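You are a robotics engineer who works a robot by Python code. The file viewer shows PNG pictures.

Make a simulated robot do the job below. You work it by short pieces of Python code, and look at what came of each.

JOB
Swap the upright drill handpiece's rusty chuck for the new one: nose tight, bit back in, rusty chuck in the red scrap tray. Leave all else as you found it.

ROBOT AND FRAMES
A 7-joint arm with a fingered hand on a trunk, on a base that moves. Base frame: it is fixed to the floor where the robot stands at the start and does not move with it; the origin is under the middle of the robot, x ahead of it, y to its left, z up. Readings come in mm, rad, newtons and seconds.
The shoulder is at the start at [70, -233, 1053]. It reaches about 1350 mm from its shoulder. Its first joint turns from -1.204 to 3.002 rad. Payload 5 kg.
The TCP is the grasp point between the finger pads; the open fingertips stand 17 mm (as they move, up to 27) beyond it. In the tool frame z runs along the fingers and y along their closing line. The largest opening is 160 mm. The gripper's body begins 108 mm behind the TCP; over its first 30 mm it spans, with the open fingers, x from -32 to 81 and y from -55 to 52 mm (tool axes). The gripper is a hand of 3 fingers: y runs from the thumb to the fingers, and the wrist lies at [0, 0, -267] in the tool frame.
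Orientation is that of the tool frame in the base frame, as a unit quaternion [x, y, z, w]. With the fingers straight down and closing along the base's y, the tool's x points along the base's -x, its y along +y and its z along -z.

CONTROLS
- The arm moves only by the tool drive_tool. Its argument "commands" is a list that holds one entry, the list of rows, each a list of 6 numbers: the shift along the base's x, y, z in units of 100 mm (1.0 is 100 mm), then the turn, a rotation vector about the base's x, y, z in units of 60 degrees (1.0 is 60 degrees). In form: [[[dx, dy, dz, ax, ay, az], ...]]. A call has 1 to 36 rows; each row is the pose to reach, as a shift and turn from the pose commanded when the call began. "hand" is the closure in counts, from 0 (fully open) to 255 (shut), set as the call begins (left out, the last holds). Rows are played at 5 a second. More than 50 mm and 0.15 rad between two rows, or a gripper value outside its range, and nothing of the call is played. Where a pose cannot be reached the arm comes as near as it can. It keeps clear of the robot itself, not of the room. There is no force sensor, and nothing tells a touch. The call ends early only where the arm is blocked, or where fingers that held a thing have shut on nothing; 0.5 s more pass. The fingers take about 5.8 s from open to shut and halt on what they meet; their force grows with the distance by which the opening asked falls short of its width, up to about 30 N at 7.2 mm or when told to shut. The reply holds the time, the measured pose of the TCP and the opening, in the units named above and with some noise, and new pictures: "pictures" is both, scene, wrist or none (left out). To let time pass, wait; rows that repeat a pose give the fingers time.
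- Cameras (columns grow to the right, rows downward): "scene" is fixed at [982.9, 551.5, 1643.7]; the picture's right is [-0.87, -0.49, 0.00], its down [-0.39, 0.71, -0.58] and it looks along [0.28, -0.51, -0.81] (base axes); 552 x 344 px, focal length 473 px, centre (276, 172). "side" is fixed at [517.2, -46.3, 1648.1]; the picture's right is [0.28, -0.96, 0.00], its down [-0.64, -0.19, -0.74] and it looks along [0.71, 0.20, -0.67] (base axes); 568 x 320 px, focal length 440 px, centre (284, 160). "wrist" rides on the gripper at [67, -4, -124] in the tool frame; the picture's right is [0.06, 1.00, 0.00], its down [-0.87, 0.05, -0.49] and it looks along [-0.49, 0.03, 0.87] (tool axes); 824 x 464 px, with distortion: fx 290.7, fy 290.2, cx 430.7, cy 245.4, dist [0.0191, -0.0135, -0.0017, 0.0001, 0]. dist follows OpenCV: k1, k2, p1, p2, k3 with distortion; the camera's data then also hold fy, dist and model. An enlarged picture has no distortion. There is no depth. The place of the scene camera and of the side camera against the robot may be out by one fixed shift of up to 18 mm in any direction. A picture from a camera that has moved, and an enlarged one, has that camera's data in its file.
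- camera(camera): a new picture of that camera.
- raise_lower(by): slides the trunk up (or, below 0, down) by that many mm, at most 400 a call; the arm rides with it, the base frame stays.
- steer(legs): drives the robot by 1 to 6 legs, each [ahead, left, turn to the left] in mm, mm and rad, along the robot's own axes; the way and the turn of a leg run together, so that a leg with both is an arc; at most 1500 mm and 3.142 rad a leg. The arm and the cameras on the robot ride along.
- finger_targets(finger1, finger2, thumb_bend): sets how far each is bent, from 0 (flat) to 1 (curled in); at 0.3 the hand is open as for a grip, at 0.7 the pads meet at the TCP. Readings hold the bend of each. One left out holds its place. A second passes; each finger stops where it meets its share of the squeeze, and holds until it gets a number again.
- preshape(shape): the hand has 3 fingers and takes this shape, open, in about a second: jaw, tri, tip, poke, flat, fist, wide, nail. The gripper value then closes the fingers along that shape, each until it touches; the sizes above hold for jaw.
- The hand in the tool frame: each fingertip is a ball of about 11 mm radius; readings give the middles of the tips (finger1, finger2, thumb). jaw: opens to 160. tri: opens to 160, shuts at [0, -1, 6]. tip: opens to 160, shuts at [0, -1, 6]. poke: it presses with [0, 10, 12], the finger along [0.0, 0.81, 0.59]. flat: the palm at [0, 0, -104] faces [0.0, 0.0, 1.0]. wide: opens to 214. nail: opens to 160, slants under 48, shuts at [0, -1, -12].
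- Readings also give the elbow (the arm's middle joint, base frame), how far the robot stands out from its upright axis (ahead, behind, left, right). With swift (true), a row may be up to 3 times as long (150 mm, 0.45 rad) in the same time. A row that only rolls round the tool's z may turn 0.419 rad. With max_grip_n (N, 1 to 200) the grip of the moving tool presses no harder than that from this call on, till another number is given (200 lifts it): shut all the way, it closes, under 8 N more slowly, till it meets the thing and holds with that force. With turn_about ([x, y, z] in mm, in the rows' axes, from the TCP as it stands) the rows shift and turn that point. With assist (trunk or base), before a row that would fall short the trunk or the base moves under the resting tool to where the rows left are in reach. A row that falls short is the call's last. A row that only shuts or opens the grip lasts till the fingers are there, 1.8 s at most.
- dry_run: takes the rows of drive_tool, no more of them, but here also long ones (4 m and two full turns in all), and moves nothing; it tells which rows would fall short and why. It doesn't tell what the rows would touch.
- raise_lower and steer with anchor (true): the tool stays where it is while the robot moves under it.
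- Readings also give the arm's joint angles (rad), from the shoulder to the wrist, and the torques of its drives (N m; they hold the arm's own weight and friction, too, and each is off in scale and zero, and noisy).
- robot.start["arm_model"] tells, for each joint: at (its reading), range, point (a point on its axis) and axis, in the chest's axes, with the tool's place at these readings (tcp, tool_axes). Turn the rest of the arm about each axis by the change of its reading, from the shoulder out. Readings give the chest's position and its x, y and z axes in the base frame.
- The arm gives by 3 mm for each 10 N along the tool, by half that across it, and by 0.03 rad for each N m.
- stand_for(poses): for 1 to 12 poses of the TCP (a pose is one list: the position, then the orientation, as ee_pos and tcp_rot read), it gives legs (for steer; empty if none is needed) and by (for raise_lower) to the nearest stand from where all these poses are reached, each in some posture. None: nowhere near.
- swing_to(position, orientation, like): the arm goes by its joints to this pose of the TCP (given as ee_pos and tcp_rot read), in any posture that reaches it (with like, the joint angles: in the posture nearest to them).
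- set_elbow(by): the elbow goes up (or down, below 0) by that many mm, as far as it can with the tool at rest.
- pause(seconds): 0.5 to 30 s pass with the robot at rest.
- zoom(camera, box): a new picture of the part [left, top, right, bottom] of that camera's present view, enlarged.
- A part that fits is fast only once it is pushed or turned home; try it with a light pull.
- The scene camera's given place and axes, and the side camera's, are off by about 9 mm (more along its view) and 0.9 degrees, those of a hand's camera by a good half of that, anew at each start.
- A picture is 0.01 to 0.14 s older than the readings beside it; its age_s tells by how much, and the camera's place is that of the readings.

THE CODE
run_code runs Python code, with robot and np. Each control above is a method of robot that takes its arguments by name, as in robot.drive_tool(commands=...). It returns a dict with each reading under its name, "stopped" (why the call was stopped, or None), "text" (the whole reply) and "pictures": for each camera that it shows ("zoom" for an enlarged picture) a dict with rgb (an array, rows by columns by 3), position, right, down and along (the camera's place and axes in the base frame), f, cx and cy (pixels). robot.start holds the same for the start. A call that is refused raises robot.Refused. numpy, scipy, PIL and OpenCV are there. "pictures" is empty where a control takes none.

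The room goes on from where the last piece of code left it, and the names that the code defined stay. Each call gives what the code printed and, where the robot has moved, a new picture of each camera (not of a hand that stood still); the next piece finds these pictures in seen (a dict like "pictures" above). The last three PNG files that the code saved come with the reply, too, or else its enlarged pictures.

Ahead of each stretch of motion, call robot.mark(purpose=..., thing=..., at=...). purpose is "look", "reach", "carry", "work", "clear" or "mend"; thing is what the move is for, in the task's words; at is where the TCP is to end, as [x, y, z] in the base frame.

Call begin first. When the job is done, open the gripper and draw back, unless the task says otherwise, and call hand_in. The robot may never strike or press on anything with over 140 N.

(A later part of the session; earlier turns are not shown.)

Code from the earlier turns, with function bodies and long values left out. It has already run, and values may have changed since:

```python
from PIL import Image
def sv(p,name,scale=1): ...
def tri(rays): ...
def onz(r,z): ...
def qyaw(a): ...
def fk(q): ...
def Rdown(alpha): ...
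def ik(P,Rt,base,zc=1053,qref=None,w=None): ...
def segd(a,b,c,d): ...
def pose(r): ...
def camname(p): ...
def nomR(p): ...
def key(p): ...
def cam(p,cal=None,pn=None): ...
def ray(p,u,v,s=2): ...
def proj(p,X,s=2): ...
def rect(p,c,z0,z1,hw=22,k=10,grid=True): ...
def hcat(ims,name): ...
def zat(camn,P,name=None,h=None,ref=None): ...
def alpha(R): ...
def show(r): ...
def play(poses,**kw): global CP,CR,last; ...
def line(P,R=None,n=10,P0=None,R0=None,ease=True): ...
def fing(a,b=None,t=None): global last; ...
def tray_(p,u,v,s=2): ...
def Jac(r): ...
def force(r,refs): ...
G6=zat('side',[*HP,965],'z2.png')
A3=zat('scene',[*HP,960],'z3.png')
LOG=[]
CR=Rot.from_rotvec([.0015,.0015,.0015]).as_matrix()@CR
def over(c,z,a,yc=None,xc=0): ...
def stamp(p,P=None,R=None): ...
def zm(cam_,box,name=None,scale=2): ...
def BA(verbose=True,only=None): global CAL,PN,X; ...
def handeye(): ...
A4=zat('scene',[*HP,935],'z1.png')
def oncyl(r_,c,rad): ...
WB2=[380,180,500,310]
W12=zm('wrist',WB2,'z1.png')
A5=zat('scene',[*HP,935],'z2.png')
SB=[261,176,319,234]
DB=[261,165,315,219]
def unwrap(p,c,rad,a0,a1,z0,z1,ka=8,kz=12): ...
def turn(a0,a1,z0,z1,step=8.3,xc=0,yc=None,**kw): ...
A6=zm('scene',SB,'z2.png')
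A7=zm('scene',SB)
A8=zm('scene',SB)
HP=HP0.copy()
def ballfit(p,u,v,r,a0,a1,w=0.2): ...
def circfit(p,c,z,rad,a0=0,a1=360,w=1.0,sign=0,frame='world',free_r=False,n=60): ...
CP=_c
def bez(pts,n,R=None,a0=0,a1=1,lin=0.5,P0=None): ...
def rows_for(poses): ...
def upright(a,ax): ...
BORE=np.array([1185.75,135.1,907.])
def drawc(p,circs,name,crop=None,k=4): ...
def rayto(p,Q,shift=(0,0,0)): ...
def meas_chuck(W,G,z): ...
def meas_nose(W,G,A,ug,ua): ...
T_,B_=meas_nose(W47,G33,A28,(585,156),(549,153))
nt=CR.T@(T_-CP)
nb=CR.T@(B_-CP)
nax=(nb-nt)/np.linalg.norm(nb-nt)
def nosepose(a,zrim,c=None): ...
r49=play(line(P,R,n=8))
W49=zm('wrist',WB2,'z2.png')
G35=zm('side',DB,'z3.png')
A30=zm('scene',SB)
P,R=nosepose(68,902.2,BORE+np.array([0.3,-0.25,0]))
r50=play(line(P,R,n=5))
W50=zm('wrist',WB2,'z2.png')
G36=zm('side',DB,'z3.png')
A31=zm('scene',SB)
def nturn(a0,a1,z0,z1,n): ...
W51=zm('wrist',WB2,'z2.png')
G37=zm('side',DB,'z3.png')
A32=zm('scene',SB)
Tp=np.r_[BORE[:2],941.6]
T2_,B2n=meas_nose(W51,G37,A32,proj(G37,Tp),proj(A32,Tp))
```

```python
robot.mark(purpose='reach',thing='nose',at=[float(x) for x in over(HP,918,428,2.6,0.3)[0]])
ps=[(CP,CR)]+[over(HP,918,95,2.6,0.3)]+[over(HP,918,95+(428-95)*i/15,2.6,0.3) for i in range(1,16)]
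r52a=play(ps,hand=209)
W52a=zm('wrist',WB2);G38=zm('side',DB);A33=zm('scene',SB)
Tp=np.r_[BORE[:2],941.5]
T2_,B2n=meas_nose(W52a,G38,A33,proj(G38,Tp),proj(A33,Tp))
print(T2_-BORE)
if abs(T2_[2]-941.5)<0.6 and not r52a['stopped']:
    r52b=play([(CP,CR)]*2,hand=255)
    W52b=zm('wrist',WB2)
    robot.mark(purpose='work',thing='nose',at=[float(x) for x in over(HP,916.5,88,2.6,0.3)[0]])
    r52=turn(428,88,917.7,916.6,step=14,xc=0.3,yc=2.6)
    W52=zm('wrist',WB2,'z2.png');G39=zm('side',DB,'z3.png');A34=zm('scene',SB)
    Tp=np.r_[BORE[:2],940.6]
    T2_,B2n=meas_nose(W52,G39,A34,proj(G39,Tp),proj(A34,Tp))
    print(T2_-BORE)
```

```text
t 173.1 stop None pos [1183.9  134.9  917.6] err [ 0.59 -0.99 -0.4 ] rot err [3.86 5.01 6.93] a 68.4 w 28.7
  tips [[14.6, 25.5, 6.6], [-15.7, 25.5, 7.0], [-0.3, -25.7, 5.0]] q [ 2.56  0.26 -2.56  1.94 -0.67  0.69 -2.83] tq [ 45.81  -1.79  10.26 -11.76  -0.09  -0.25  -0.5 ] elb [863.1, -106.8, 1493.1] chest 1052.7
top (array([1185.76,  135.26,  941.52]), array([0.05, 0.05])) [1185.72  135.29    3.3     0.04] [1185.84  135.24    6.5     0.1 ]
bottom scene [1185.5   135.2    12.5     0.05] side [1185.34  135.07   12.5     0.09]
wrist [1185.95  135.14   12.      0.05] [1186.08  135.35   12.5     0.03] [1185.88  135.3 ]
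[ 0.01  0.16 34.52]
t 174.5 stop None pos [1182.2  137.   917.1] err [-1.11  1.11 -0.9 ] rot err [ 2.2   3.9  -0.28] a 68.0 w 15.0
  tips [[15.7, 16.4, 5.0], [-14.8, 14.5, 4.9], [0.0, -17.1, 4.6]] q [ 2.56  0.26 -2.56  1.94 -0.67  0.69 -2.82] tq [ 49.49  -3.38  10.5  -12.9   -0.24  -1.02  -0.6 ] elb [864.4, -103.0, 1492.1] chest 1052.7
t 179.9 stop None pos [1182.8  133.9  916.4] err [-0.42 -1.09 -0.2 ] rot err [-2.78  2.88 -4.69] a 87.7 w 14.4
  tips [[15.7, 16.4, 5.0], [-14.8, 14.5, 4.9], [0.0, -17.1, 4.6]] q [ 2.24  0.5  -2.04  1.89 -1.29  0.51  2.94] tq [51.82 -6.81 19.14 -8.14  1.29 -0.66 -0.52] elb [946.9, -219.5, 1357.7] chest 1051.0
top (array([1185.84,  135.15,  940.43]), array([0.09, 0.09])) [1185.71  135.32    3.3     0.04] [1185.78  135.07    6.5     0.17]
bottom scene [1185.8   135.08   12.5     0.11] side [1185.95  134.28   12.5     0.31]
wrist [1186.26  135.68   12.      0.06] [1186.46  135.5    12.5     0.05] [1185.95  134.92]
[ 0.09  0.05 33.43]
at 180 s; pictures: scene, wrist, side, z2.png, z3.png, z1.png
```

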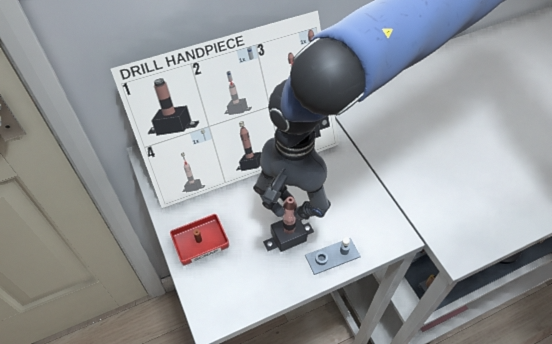

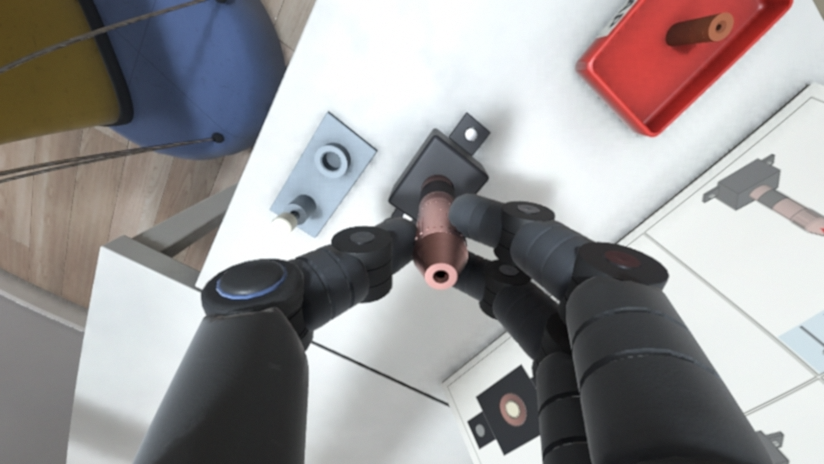

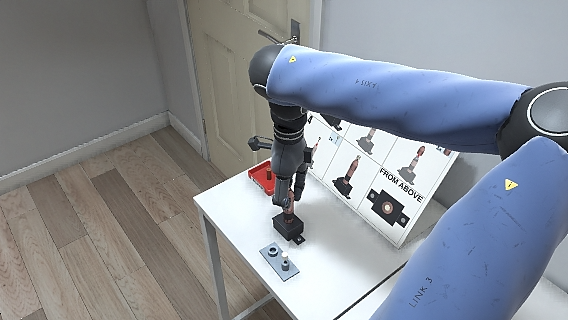

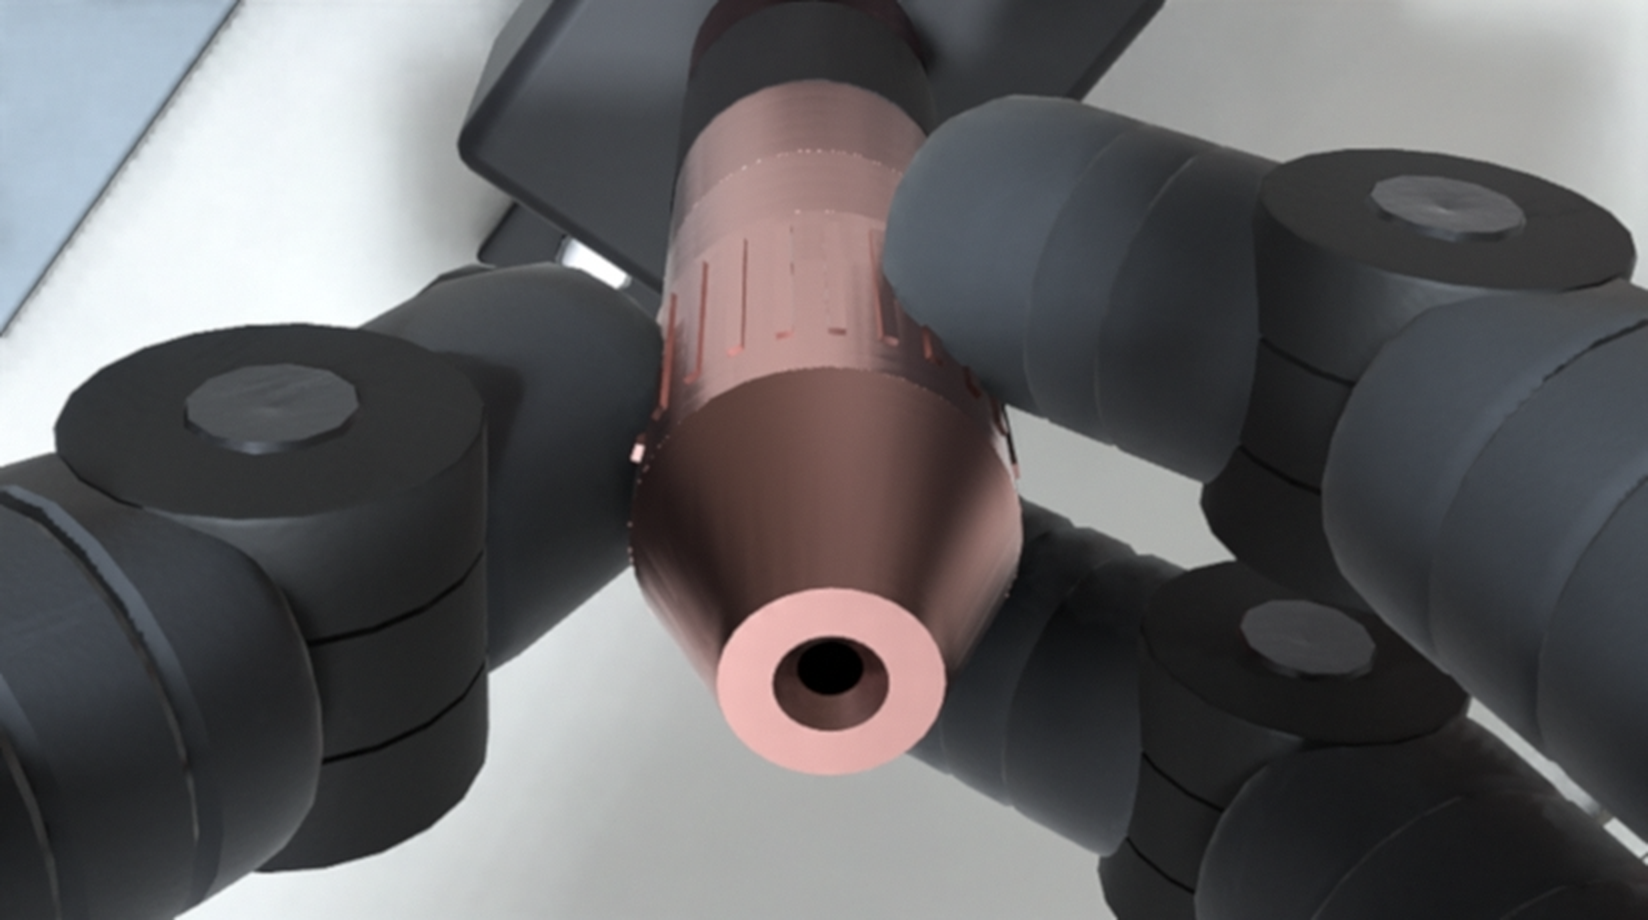

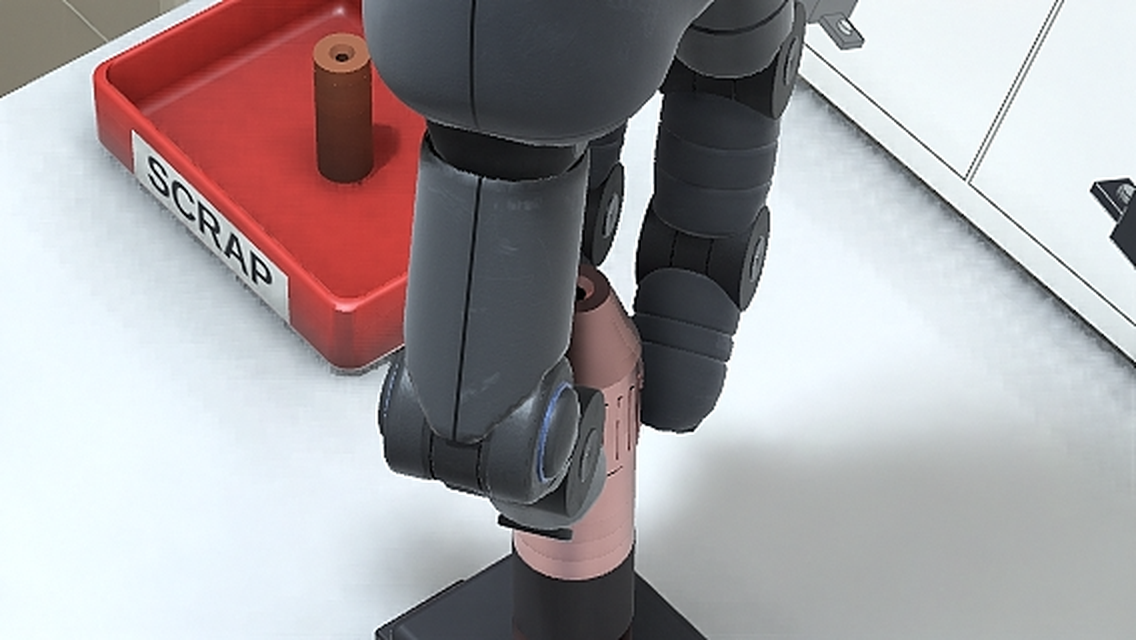

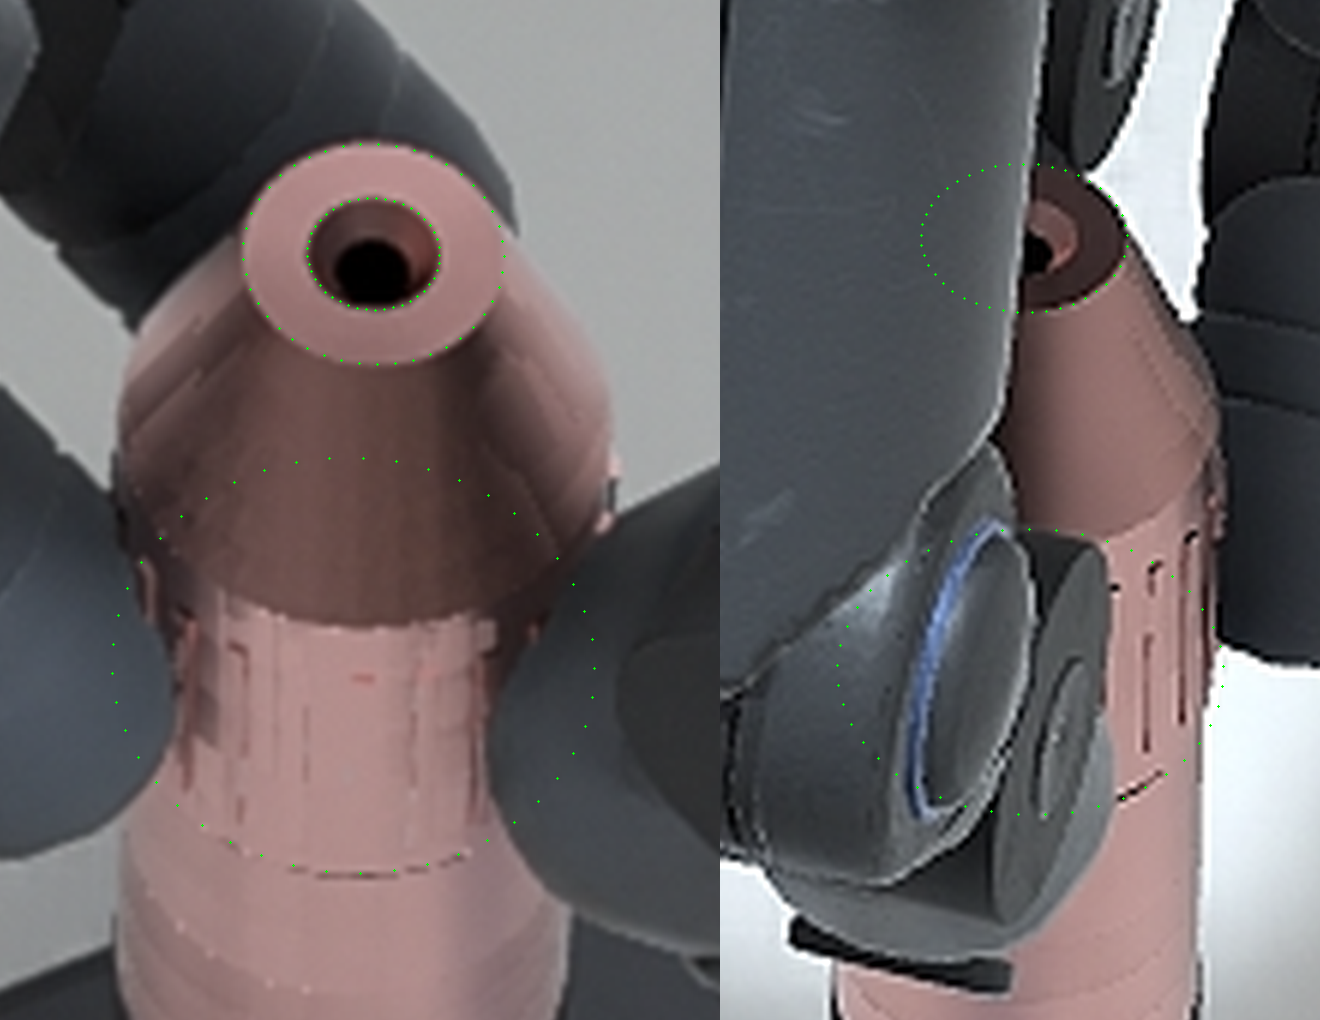

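```python
AXS=np.array([1185.77,135.24])
def topz(p,z0,rad=6.5,sign=0):
    c=circfit(p,AXS,z0,rad,0,360,w=0.6,sign=sign)
    o,d=rayto(p,np.r_[c[:2],z0]);t=((AXS-o[:2])@d[:2])/(d[:2]@d[:2]);return (o+t*d),c[3]
for nm_,p_,z0 in [('A4',A4,939.6),('A3',A3,939.6),('A5',A5,939.6),('A6',A6,940.5),('A7',A7,941.5),('A8',A8,942.4),('A31',A31,942.4),('A32',A32,941.5),('A33',A33,941.5),('A34',A34,940.5)]:
    print(nm_,topz(p_,z0,3.3,1),topz(p_,z0))
for nm_,p_,z0 in [('G6',G6,939.6),('G36',G36,942.4),('G38',G38,941.5)]:
    print(nm_,topz(p_,z0))
hcat([Image.fromarray(np.asarray(w['rgb']).astype(np.uint8)).crop((280,60,560,420)).resize((840,1080),Image.LANCZOS) for w in (W52b,W52)],'z1.png')
for P_,R_,r_ in LOG[:30]: print(r_['time_s'],P_,round(alpha(R_),1),round(alpha(pose(r_)[1]),1),r_['joint torques'][-1],r_['grip_width'])
```

```text
A4 (array([1185.73,  135.22,  939.31]), np.float64(0.03690118589385172)) (array([1185.75,  135.23,  939.2 ]), np.float64(0.06023141644040164))
A3 (array([1185.72,  135.22,  939.31]), np.float64(0.0562135844581082)) (array([1185.76,  135.24,  939.14]), np.float64(0.06937785666983665))
A5 (array([1185.75,  135.23,  939.33]), np.float64(0.03824640972148652)) (array([1185.78,  135.25,  939.32]), np.float64(0.06979480912984037))
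A6 (array([1185.76,  135.24,  940.27]), np.float64(0.039186829888932406)) (array([1185.79,  135.25,  940.29]), np.float64(0.08174576713964887))
A7 (array([1185.75,  135.23,  941.25]), np.float64(0.036945590213981916)) (array([1185.82,  135.27,  941.26]), np.float64(0.07507089505558273))
A8 (array([1185.75,  135.23,  942.23]), np.float64(0.03700603459037577)) (array([1185.78,  135.24,  942.24]), np.float64(0.0856778720573379))
A31 (array([1185.75,  135.23,  942.35]), np.float64(0.03748729260912076)) (array([1185.74,  135.22,  942.33]), np.float64(0.08574568030642293))
A32 (array([1185.72,  135.22,  941.29]), np.float64(0.0456251883956551)) (array([1185.72,  135.21,  941.3 ]), np.float64(0.05858913868170079))
A33 (array([1185.75,  135.23,  941.4 ]), np.float64(0.04063837517963087)) (array([1185.75,  135.23,  941.31]), np.float64(0.07039117694120822))
A34 (array([1185.76,  135.23,  940.44]), np.float64(0.038733936653807755)) (array([1185.79,  135.25,  940.48]), np.float64(0.07019492087085721))
G6 (array([1185.78,  135.2 ,  939.43]), np.float64(0.06461317680691181))
G36 (array([1185.78,  135.2 ,  942.51]), np.float64(0.07147634160066296))
G38 (array([1185.78,  135.22,  941.55]), np.float64(0.1116713003214298))
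27.4 [1074.17   89.25  852.35] 180.1 180.1 -0.49 27.8
28.8 [1074.17   89.25  876.35] 180.1 180.1 -0.56 21.4
32.5 [1184.4   134.15  948.  ] 86.0 85.9 -0.72 34.5
34.0 [1183.54  135.36  916.  ] 86.0 85.9 -0.52 34.5
35.6 [1183.54  135.36  916.  ] 86.0 85.9 -0.52 15.6
38.4 [1185.95  132.9   916.5 ] 183.0 183.0 -0.39 14.8
42.3 [1183.14  135.21  918.  ] 68.0 68.0 -0.49 14.5
43.7 [1183.14  135.21  918.  ] 68.0 67.8 -0.65 29.4
47.5 [1183.53  135.28  917.  ] 88.0 87.6 -0.62 29.4
49.2 [1183.53  135.28  917.  ] 88.0 87.9 -0.5 13.7
54.4 [1183.33  135.67  919.  ] 68.0 68.2 -0.62 13.7
55.5 [1183.33  135.67  919.  ] 68.0 68.0 -0.65 30.3
59.3 [1183.53  135.28  918.  ] 88.0 88.1 -0.55 30.4
60.8 [1183.53  135.28  918.  ] 88.0 88.4 -0.67 14.8
65.8 [1183.14  135.75  919.9 ] 68.0 68.4 -0.62 14.3
67.3 [1183.14  135.75  919.9 ] 68.0 68.0 -0.6 28.5
71.1 [1183.53  135.58  919.  ] 88.0 87.9 -0.53 27.7
72.6 [1183.53  135.58  919.  ] 88.0 88.1 -0.48 13.3
77.8 [1183.25  136.32  921.  ] 68.0 68.0 -0.52 13.2
79.8 [1182.55  136.32  957.  ] 68.0 67.7 -0.58 13.2
83.1 [1191.85  251.53  816.2 ] 64.0 63.9 -0.62 13.6
84.8 [1191.85  251.53  816.2 ] 64.0 63.9 -0.42 27.8
86.0 [1191.85  251.53  852.2 ] 64.0 64.0 -0.46 33.6
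89.0 [1182.77  136.43  940.  ] 68.0 68.0 -0.67 19.0
90.3 [1181.65  138.17  922.5 ] 68.0 67.8 -0.39 12.0
91.6 [1181.65  138.17  922.5 ] 68.0 67.8 -0.75 12.3
93.6 [1180.91  138.47  956.5 ] 68.0 67.8 -0.52 11.9
95.4 [1181.02  138.75  920.5 ] 68.0 67.8 -0.74 13.0
96.7 [1181.02  138.75  920.5 ] 68.0 67.8 -0.47 10.3
97.8 [1181.02  138.75  925.5 ] 68.0 67.8 -0.45 11.1
at 180 s; pictures: z1.png
```

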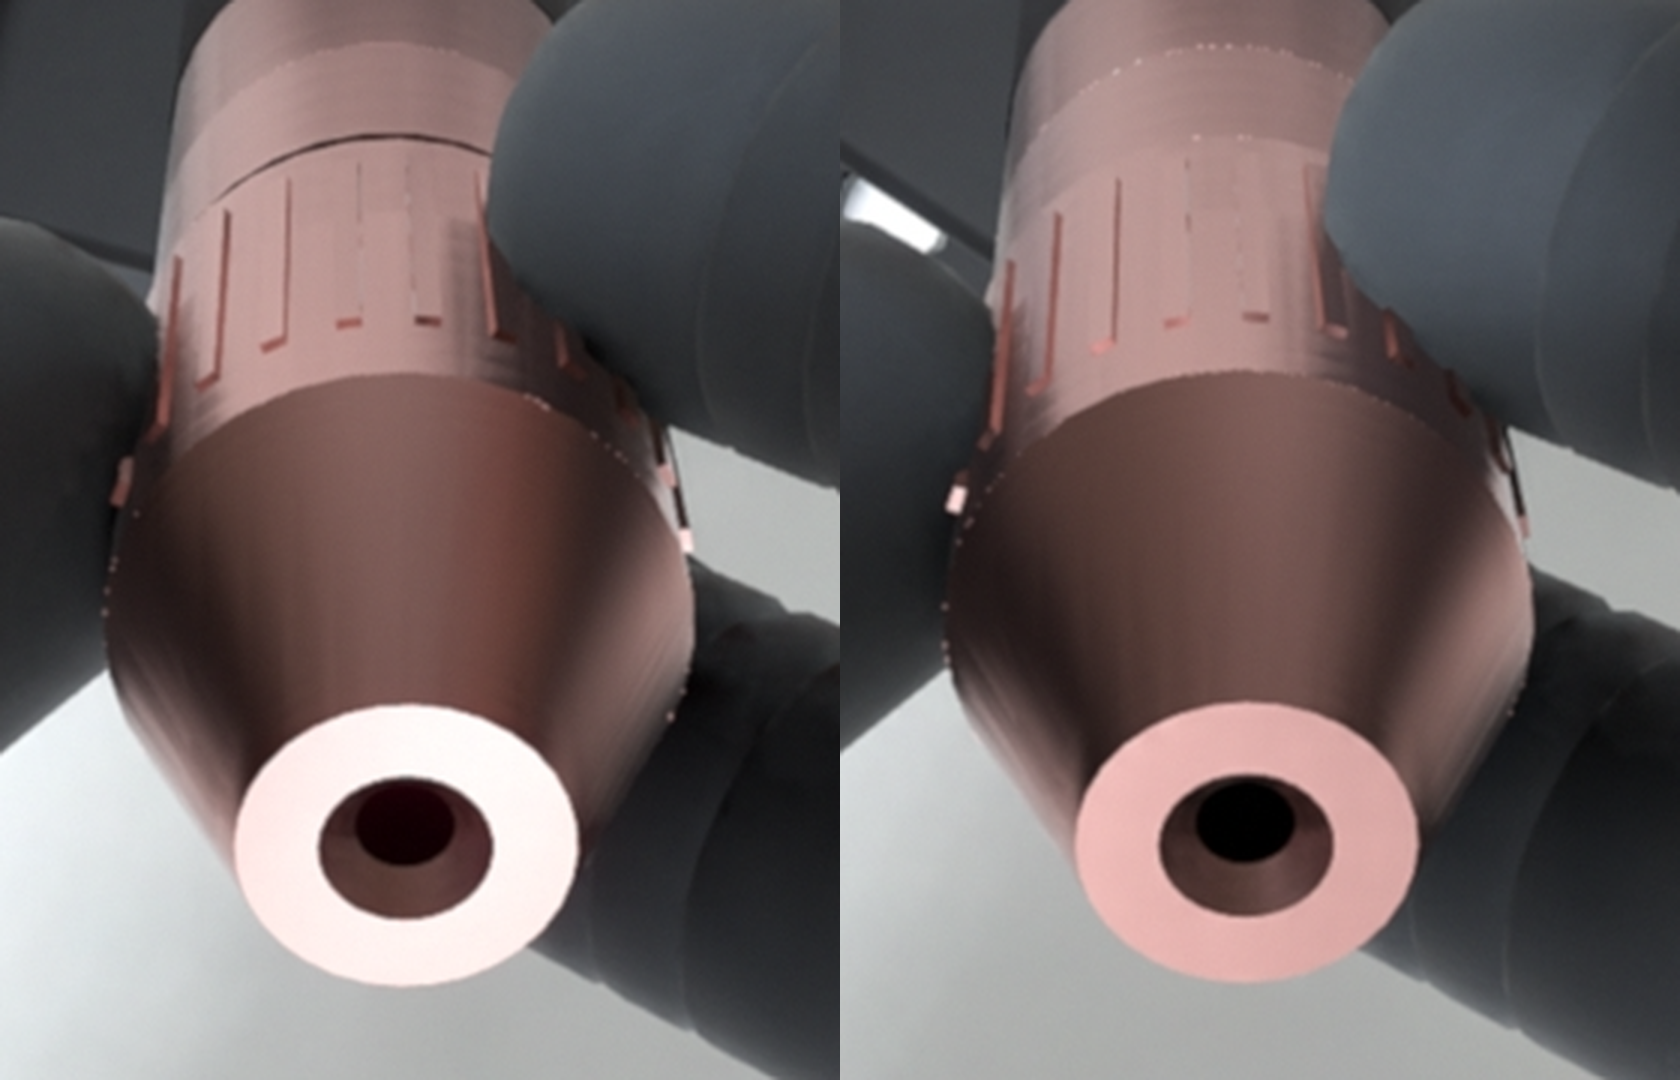

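```python
robot.mark(purpose='reach',thing='nose',at=[float(x) for x in over(HP,917.3,428,2.6,0.3)[0]])
ps=[(CP,CR)]+[over(HP,917.3,88+(428-88)*i/15,2.6,0.3) for i in range(1,16)]
r53a=play(ps,hand=209)
assert not r53a['stopped']
r53b=play([(CP,CR)]*2,hand=255)
W53b=zm('wrist',WB2);A35b=zm('scene',SB)
robot.mark(purpose='work',thing='nose',at=[float(x) for x in over(HP,916.2,88,2.6,0.3)[0]])
r53=turn(428,88,917.2,916.2,step=14,xc=0.3,yc=2.6)
W53=zm('wrist',WB2);G40=zm('side',DB,'z2.png');A35=zm('scene',SB,'z3.png')
print(topz(A35b,940.4,3.3,1),topz(A35,939.5,3.3,1),topz(A35,939.5))
def wc(*ws): hcat([Image.fromarray(np.asarray(w['rgb']).astype(np.uint8)).crop((280,60,560,420)).resize((700,900),Image.LANCZOS) for w in ws],'z1.png')
wc(W53b,W53)
```

```text
t 184.8 stop None pos [1183.2  134.4  918. ] err [-0.11 -1.49  0.7 ] rot err [ 0.54  2.78 -0.28] a 68.0 w 29.1
  tips [[15.4, 24.4, 6.9], [-15.0, 24.5, 5.6], [0.3, -25.8, 5.8]] q [ 2.56  0.26 -2.56  1.94 -0.68  0.68 -2.82] tq [ 45.42  -1.39  10.66 -10.08  -0.09  -0.08  -0.49] elb [864.3, -107.0, 1495.1] chest 1051.6
t 186.7 stop None pos [1182.5  136.1  916.2] err [-0.81  0.21 -1.1 ] rot err [-1.12  1.66 -3.05] a 67.8 w 14.1
  tips [[15.2, 17.0, 5.8], [-14.0, 16.3, 5.4], [0.1, -18.9, 4.4]] q [ 2.56  0.26 -2.56  1.94 -0.68  0.68 -2.82] tq [ 47.01  -0.21  10.03 -11.92  -0.29  -0.39  -0.53] elb [864.3, -107.0, 1495.1] chest 1051.5
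t 192.2 stop None pos [1182.3  135.   916.4] err [-0.92  0.01  0.2 ] rot err [ 4.22 -1.49 -4.69] a 87.7 w 14.2
  tips [[15.2, 15.7, 6.0], [-15.5, 15.9, 5.6], [0.1, -18.9, 4.4]] q [ 2.24  0.51 -2.02  1.89 -1.29  0.5   2.94] tq [52.15 -3.83 18.54 -9.29  0.02 -0.91 -0.64] elb [949.3, -223.1, 1355.7] chest 1053.1
(array([1185.74,  135.23,  940.42]), np.float64(0.04877269406156404)) (array([1185.76,  135.23,  939.55]), np.float64(0.03732488109673815)) (array([1185.78,  135.25,  939.53]), np.float64(0.06314826662653994))
at 192 s; pictures: scene, wrist, side, z2.png, z3.png, z1.png
```

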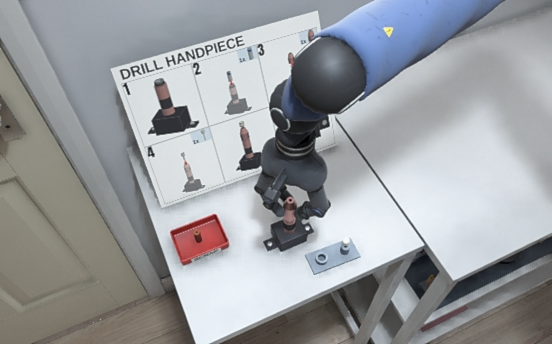

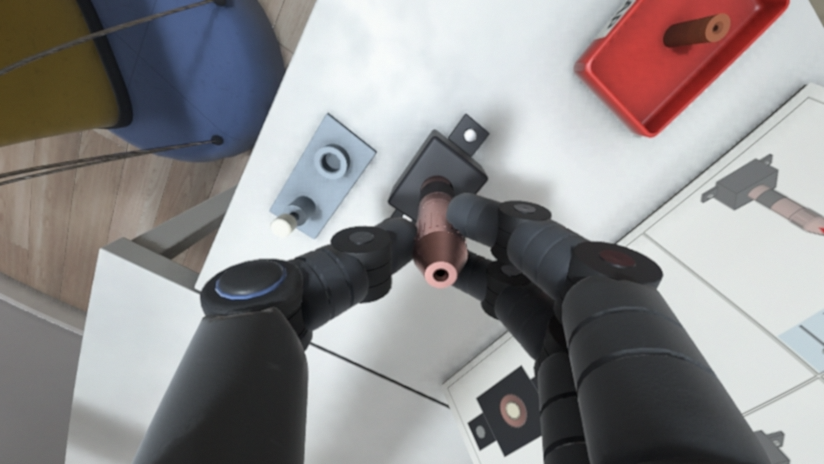

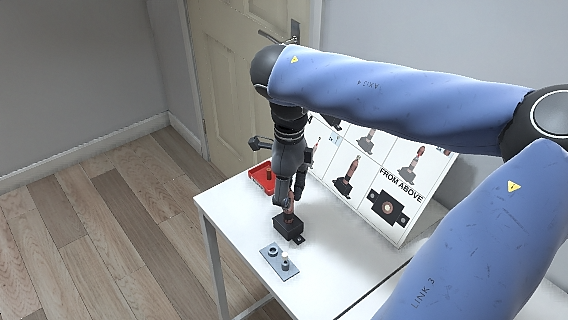

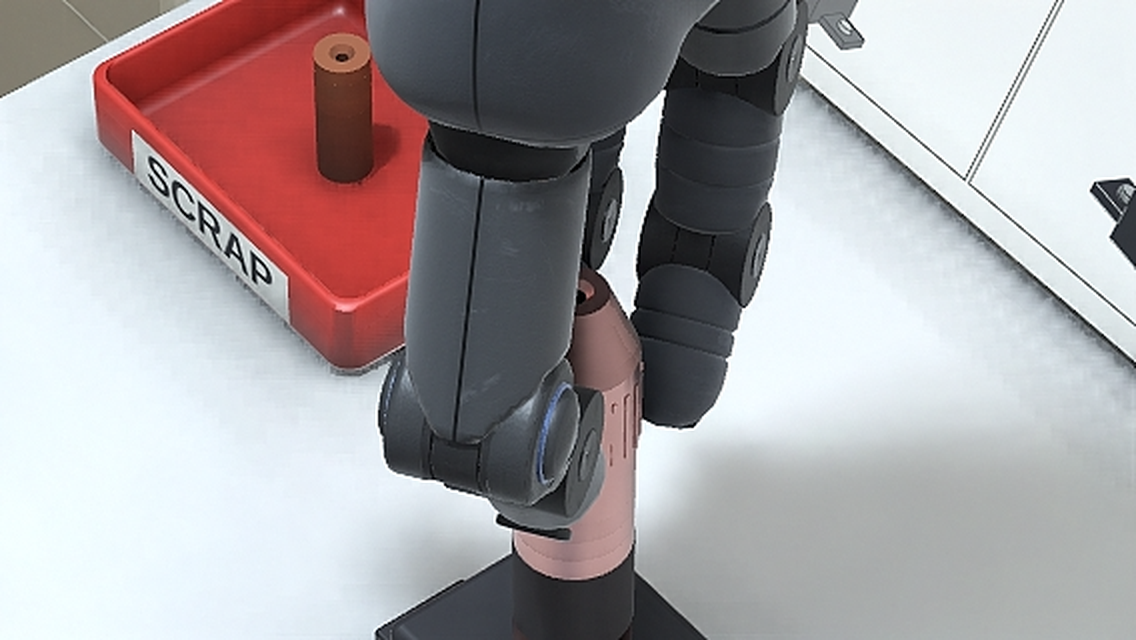

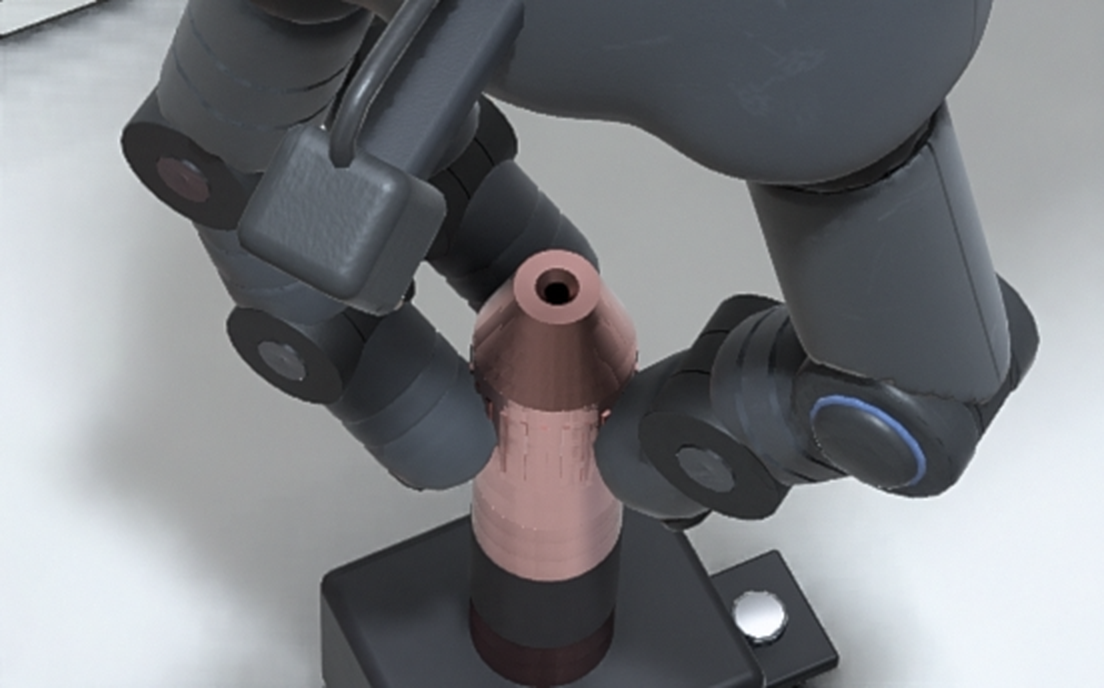

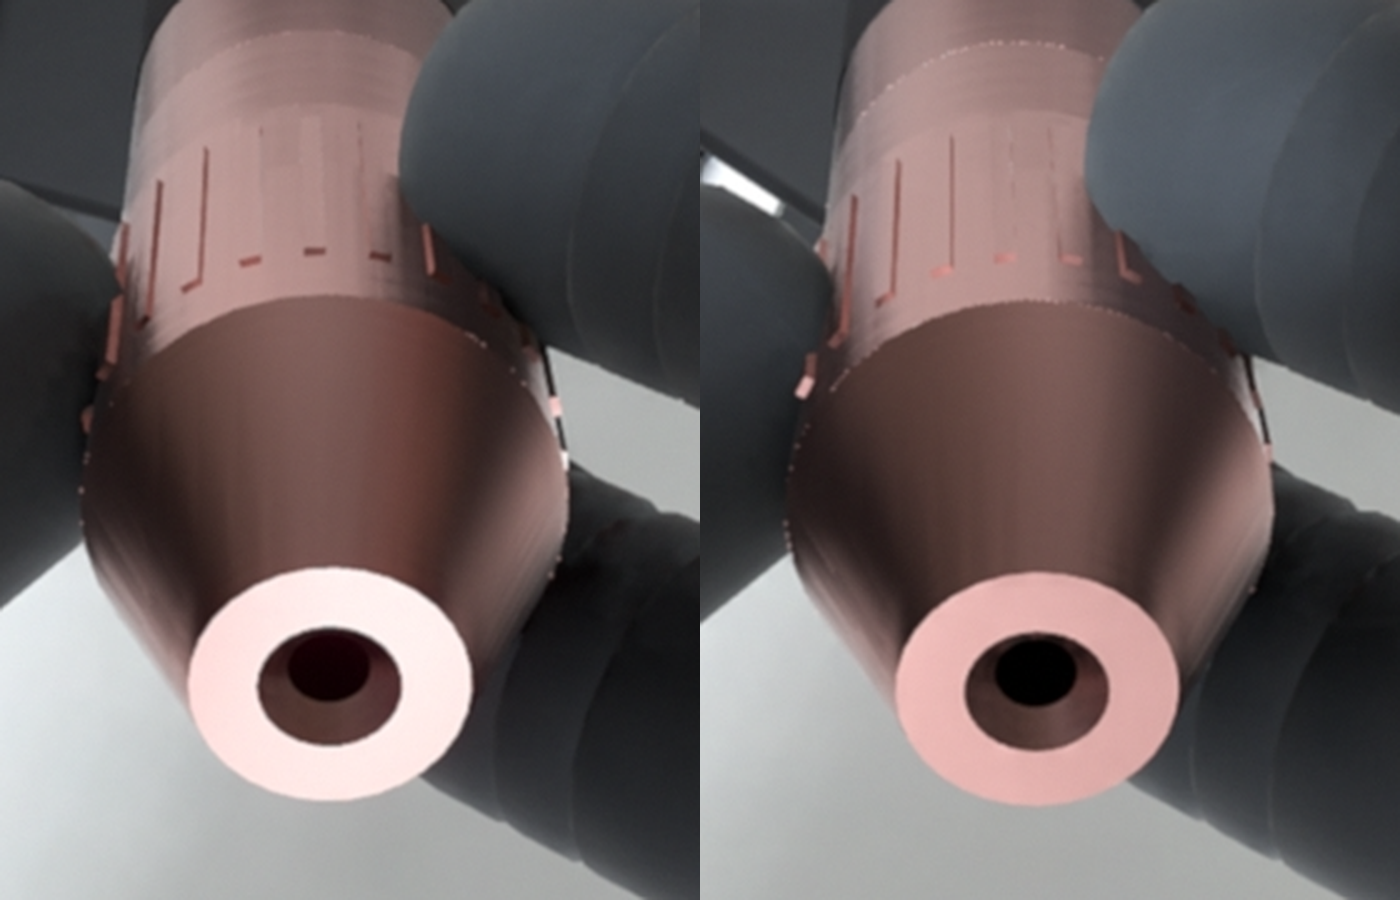

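```python
robot.mark(purpose='reach',thing='nose',at=[float(x) for x in over(HP,916.3,270,2.6,0.3)[0]])
ps=[(CP,CR)]+[over(HP,916.3,88+(270-88)*i/8,2.6,0.3) for i in range(1,9)]
r54a=play(ps,hand=209)
assert not r54a['stopped']
r54b=play([(CP,CR)]*2,hand=255)
W54b=zm('wrist',WB2);A36b=zm('scene',SB);G41b=zm('side',DB)
robot.mark(purpose='work',thing='nose',at=[float(x) for x in over(HP,916,180,2.6,0.3)[0]])
r54=turn(270,180,916.3,916,step=10,xc=0.3,yc=2.6)
W54=zm('wrist',WB2,'z3.png');G41=zm('side',DB,'z2.png');A36=zm('scene',SB)
print(topz(A36,939.4,3.3,1),topz(G41,939.4))
wc(W54b,W54)
```

```text
t 195.4 stop None pos [1188.7  136.1  917.2] err [0.27 0.6  0.9 ] rot err [-2.83  2.83  8.49] a 270.5 w 29.9
  tips [[15.0, 24.1, 6.4], [-15.0, 25.5, 6.0], [0.4, -25.9, 5.2]] q [ 2.44  0.38 -2.35  1.91 -0.96  0.62 -0.17] tq [47.24 -2.75 13.34 -8.41 -0.28 -0.3  -0.67] elb [900.1, -162.8, 1442.3] chest 1052.8
t 197.3 stop None pos [1187.5  135.9  917.2] err [-0.93  0.4   0.9 ] rot err [-1.41  4.24  2.83] a 270.2 w 14.7
  tips [[15.5, 15.6, 5.9], [-14.5, 15.6, 6.0], [0.5, -17.3, 3.9]] q [ 2.44  0.38 -2.35  1.91 -0.96  0.62 -0.17] tq [49.71 -5.59 14.07 -8.93  0.54  0.28 -0.45] elb [903.6, -165.1, 1442.7] chest 1052.7
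t 199.6 stop None pos [1182.7  132.9  917. ] err [-3.43  0.3   1.  ] rot err [-4.  4.  2.] a 180.1 w 14.5
  tips [[15.4, 10.8, 5.8], [-14.2, 17.0, 6.0], [0.5, -17.3, 3.9]] q [ 2.29  0.48 -2.11  1.9  -1.22  0.54  1.33] tq [ 53.13  -3.73  17.84 -12.15   0.99  -2.57  -0.53] elb [933.1, -211.8, 1378.8] chest 1052.3
(array([1186.01,  135.36,  937.29]), np.float64(0.2881490781426128)) (array([1185.79,  135.16,  939.46]), np.float64(0.07155070104449157))
at 200 s; pictures: scene, wrist, side, z3.png, z2.png, z1.png
```

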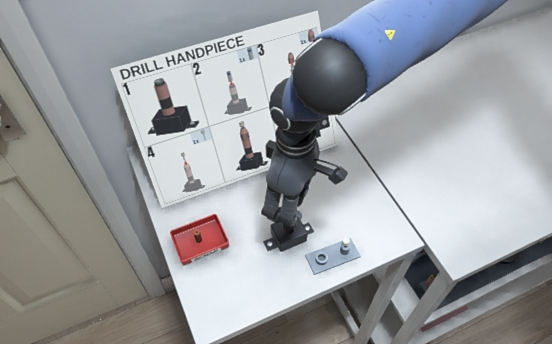

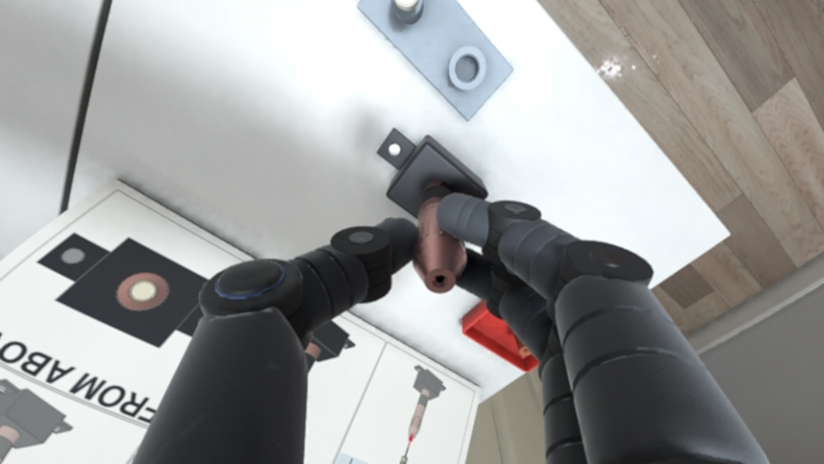

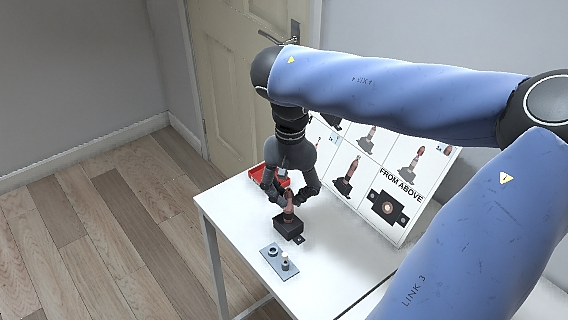

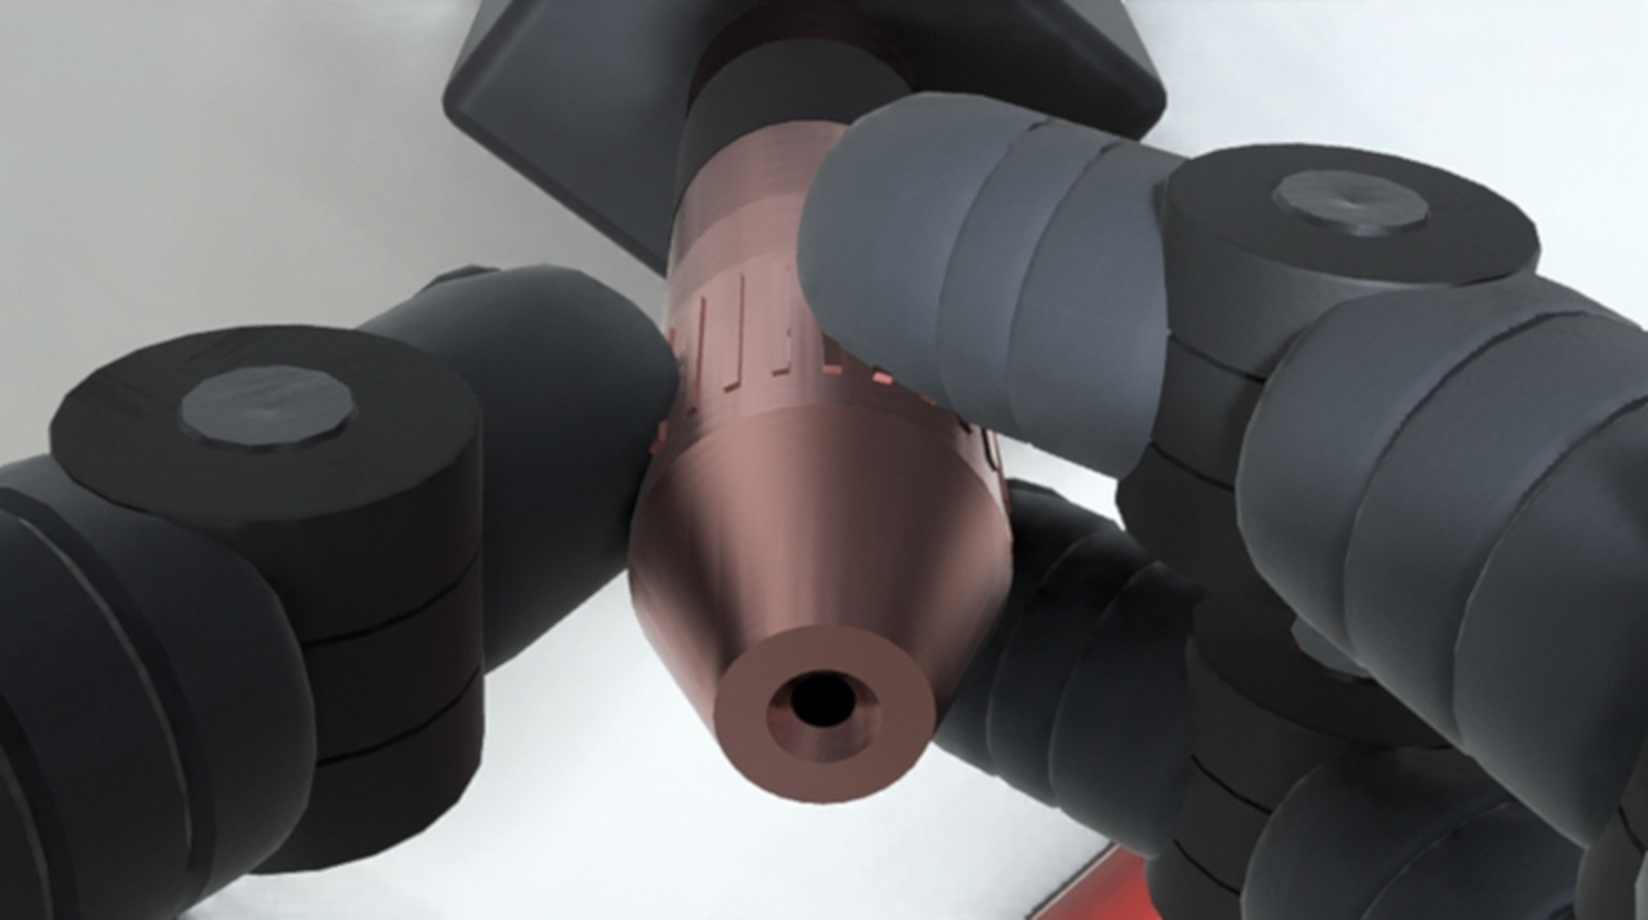

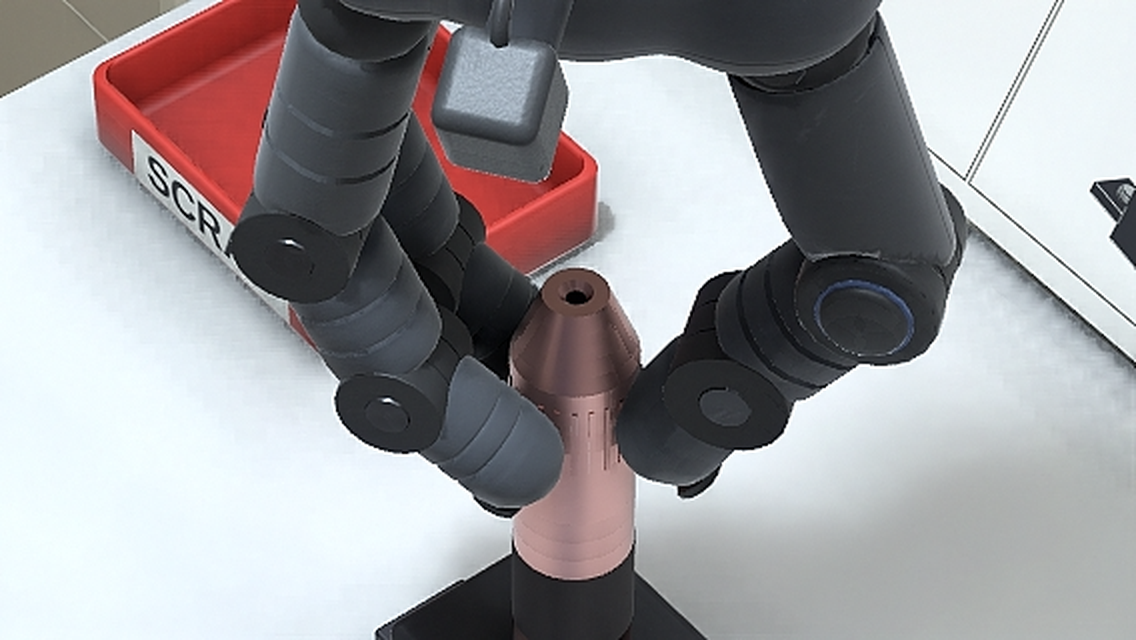

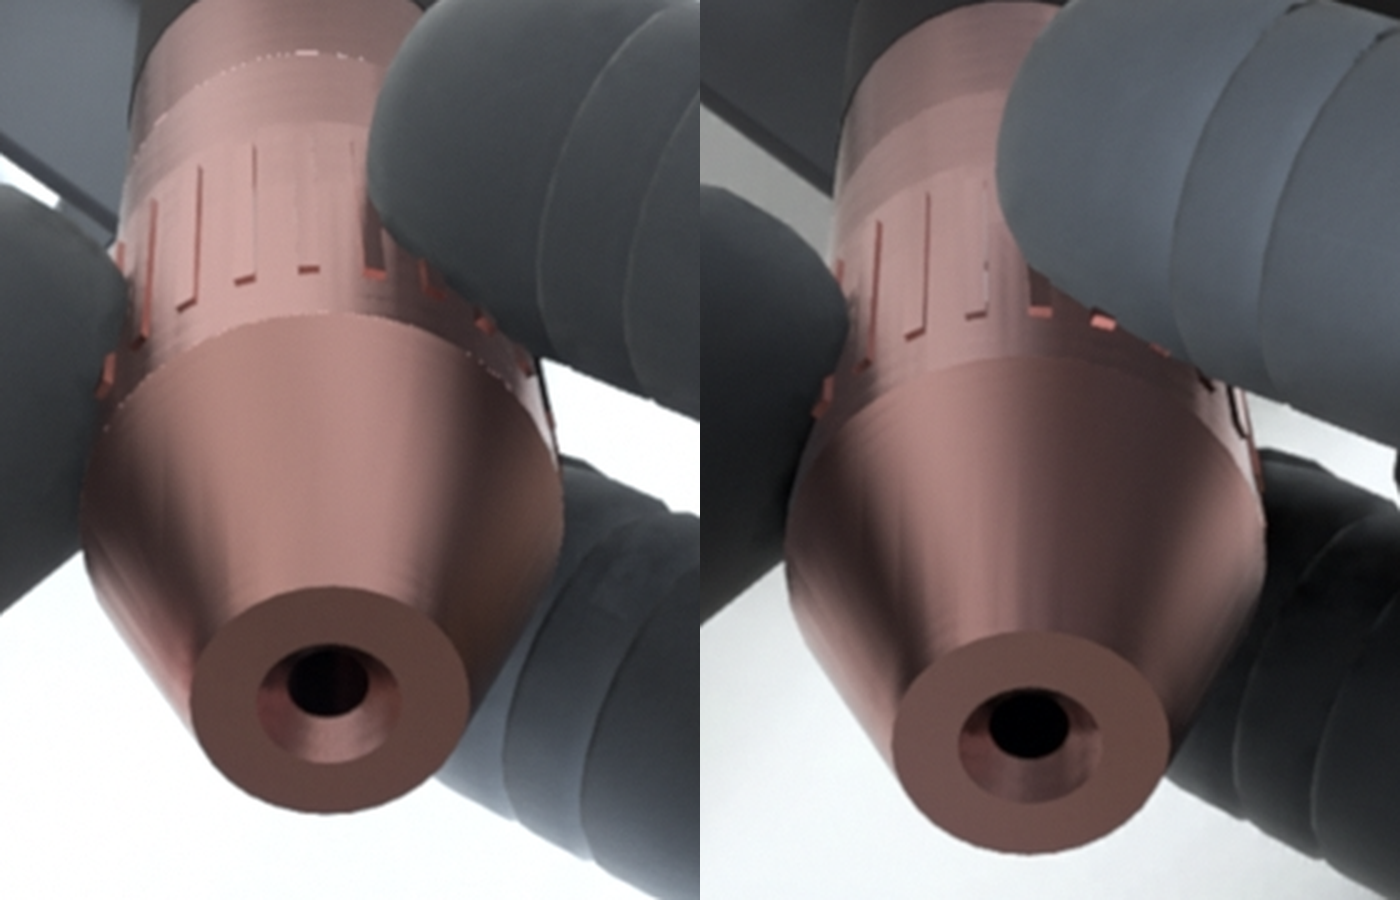

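```python
def ribim(W,zt):
    a=alpha(W['tool'][1]);c=AXS.copy()
    best=None
    for dx in (-3,-1.5,0,1.5,3):
        for dy in (-3,-1.5,0,1.5,3):
            c_=circfit(W,AXS+[dx,dy],zt,6.5,0,360,w=1.2,n=40)
            if best is None or c_[3]<best[3]: best=c_
    print(round(a),best)
    a0=int(round(a/15)*15)-45
    return unwrap(W,best,12.7,a0,a0+120,zt-32,zt-18,ka=12,kz=14)
def vcat(ims,name):
    o=Image.new('RGB',(max(i.width for i in ims),sum(i.height for i in ims)));y=0
    for i in ims:o.paste(i,(0,y));y+=i.height
    o.save(name)
vcat([ribim(W12,939.4),ribim(W50,942.4),ribim(W53,939.6),ribim(W54b,939.6),ribim(W54,939.4)],'z1.png')
print(force(r54,[r54a,r54b]))
```

```text
86 [1186.21  135.55    6.5     0.01]
68 [1186.36  136.32    6.5     0.03]
88 [1186.52  135.65    6.5     0.03]
270 [1185.48  135.42    6.5     0.05]
180 [1188.4   135.75    6.5     0.04]
[8.83 0.86 2.73]
at 200 s; pictures: z1.png
```

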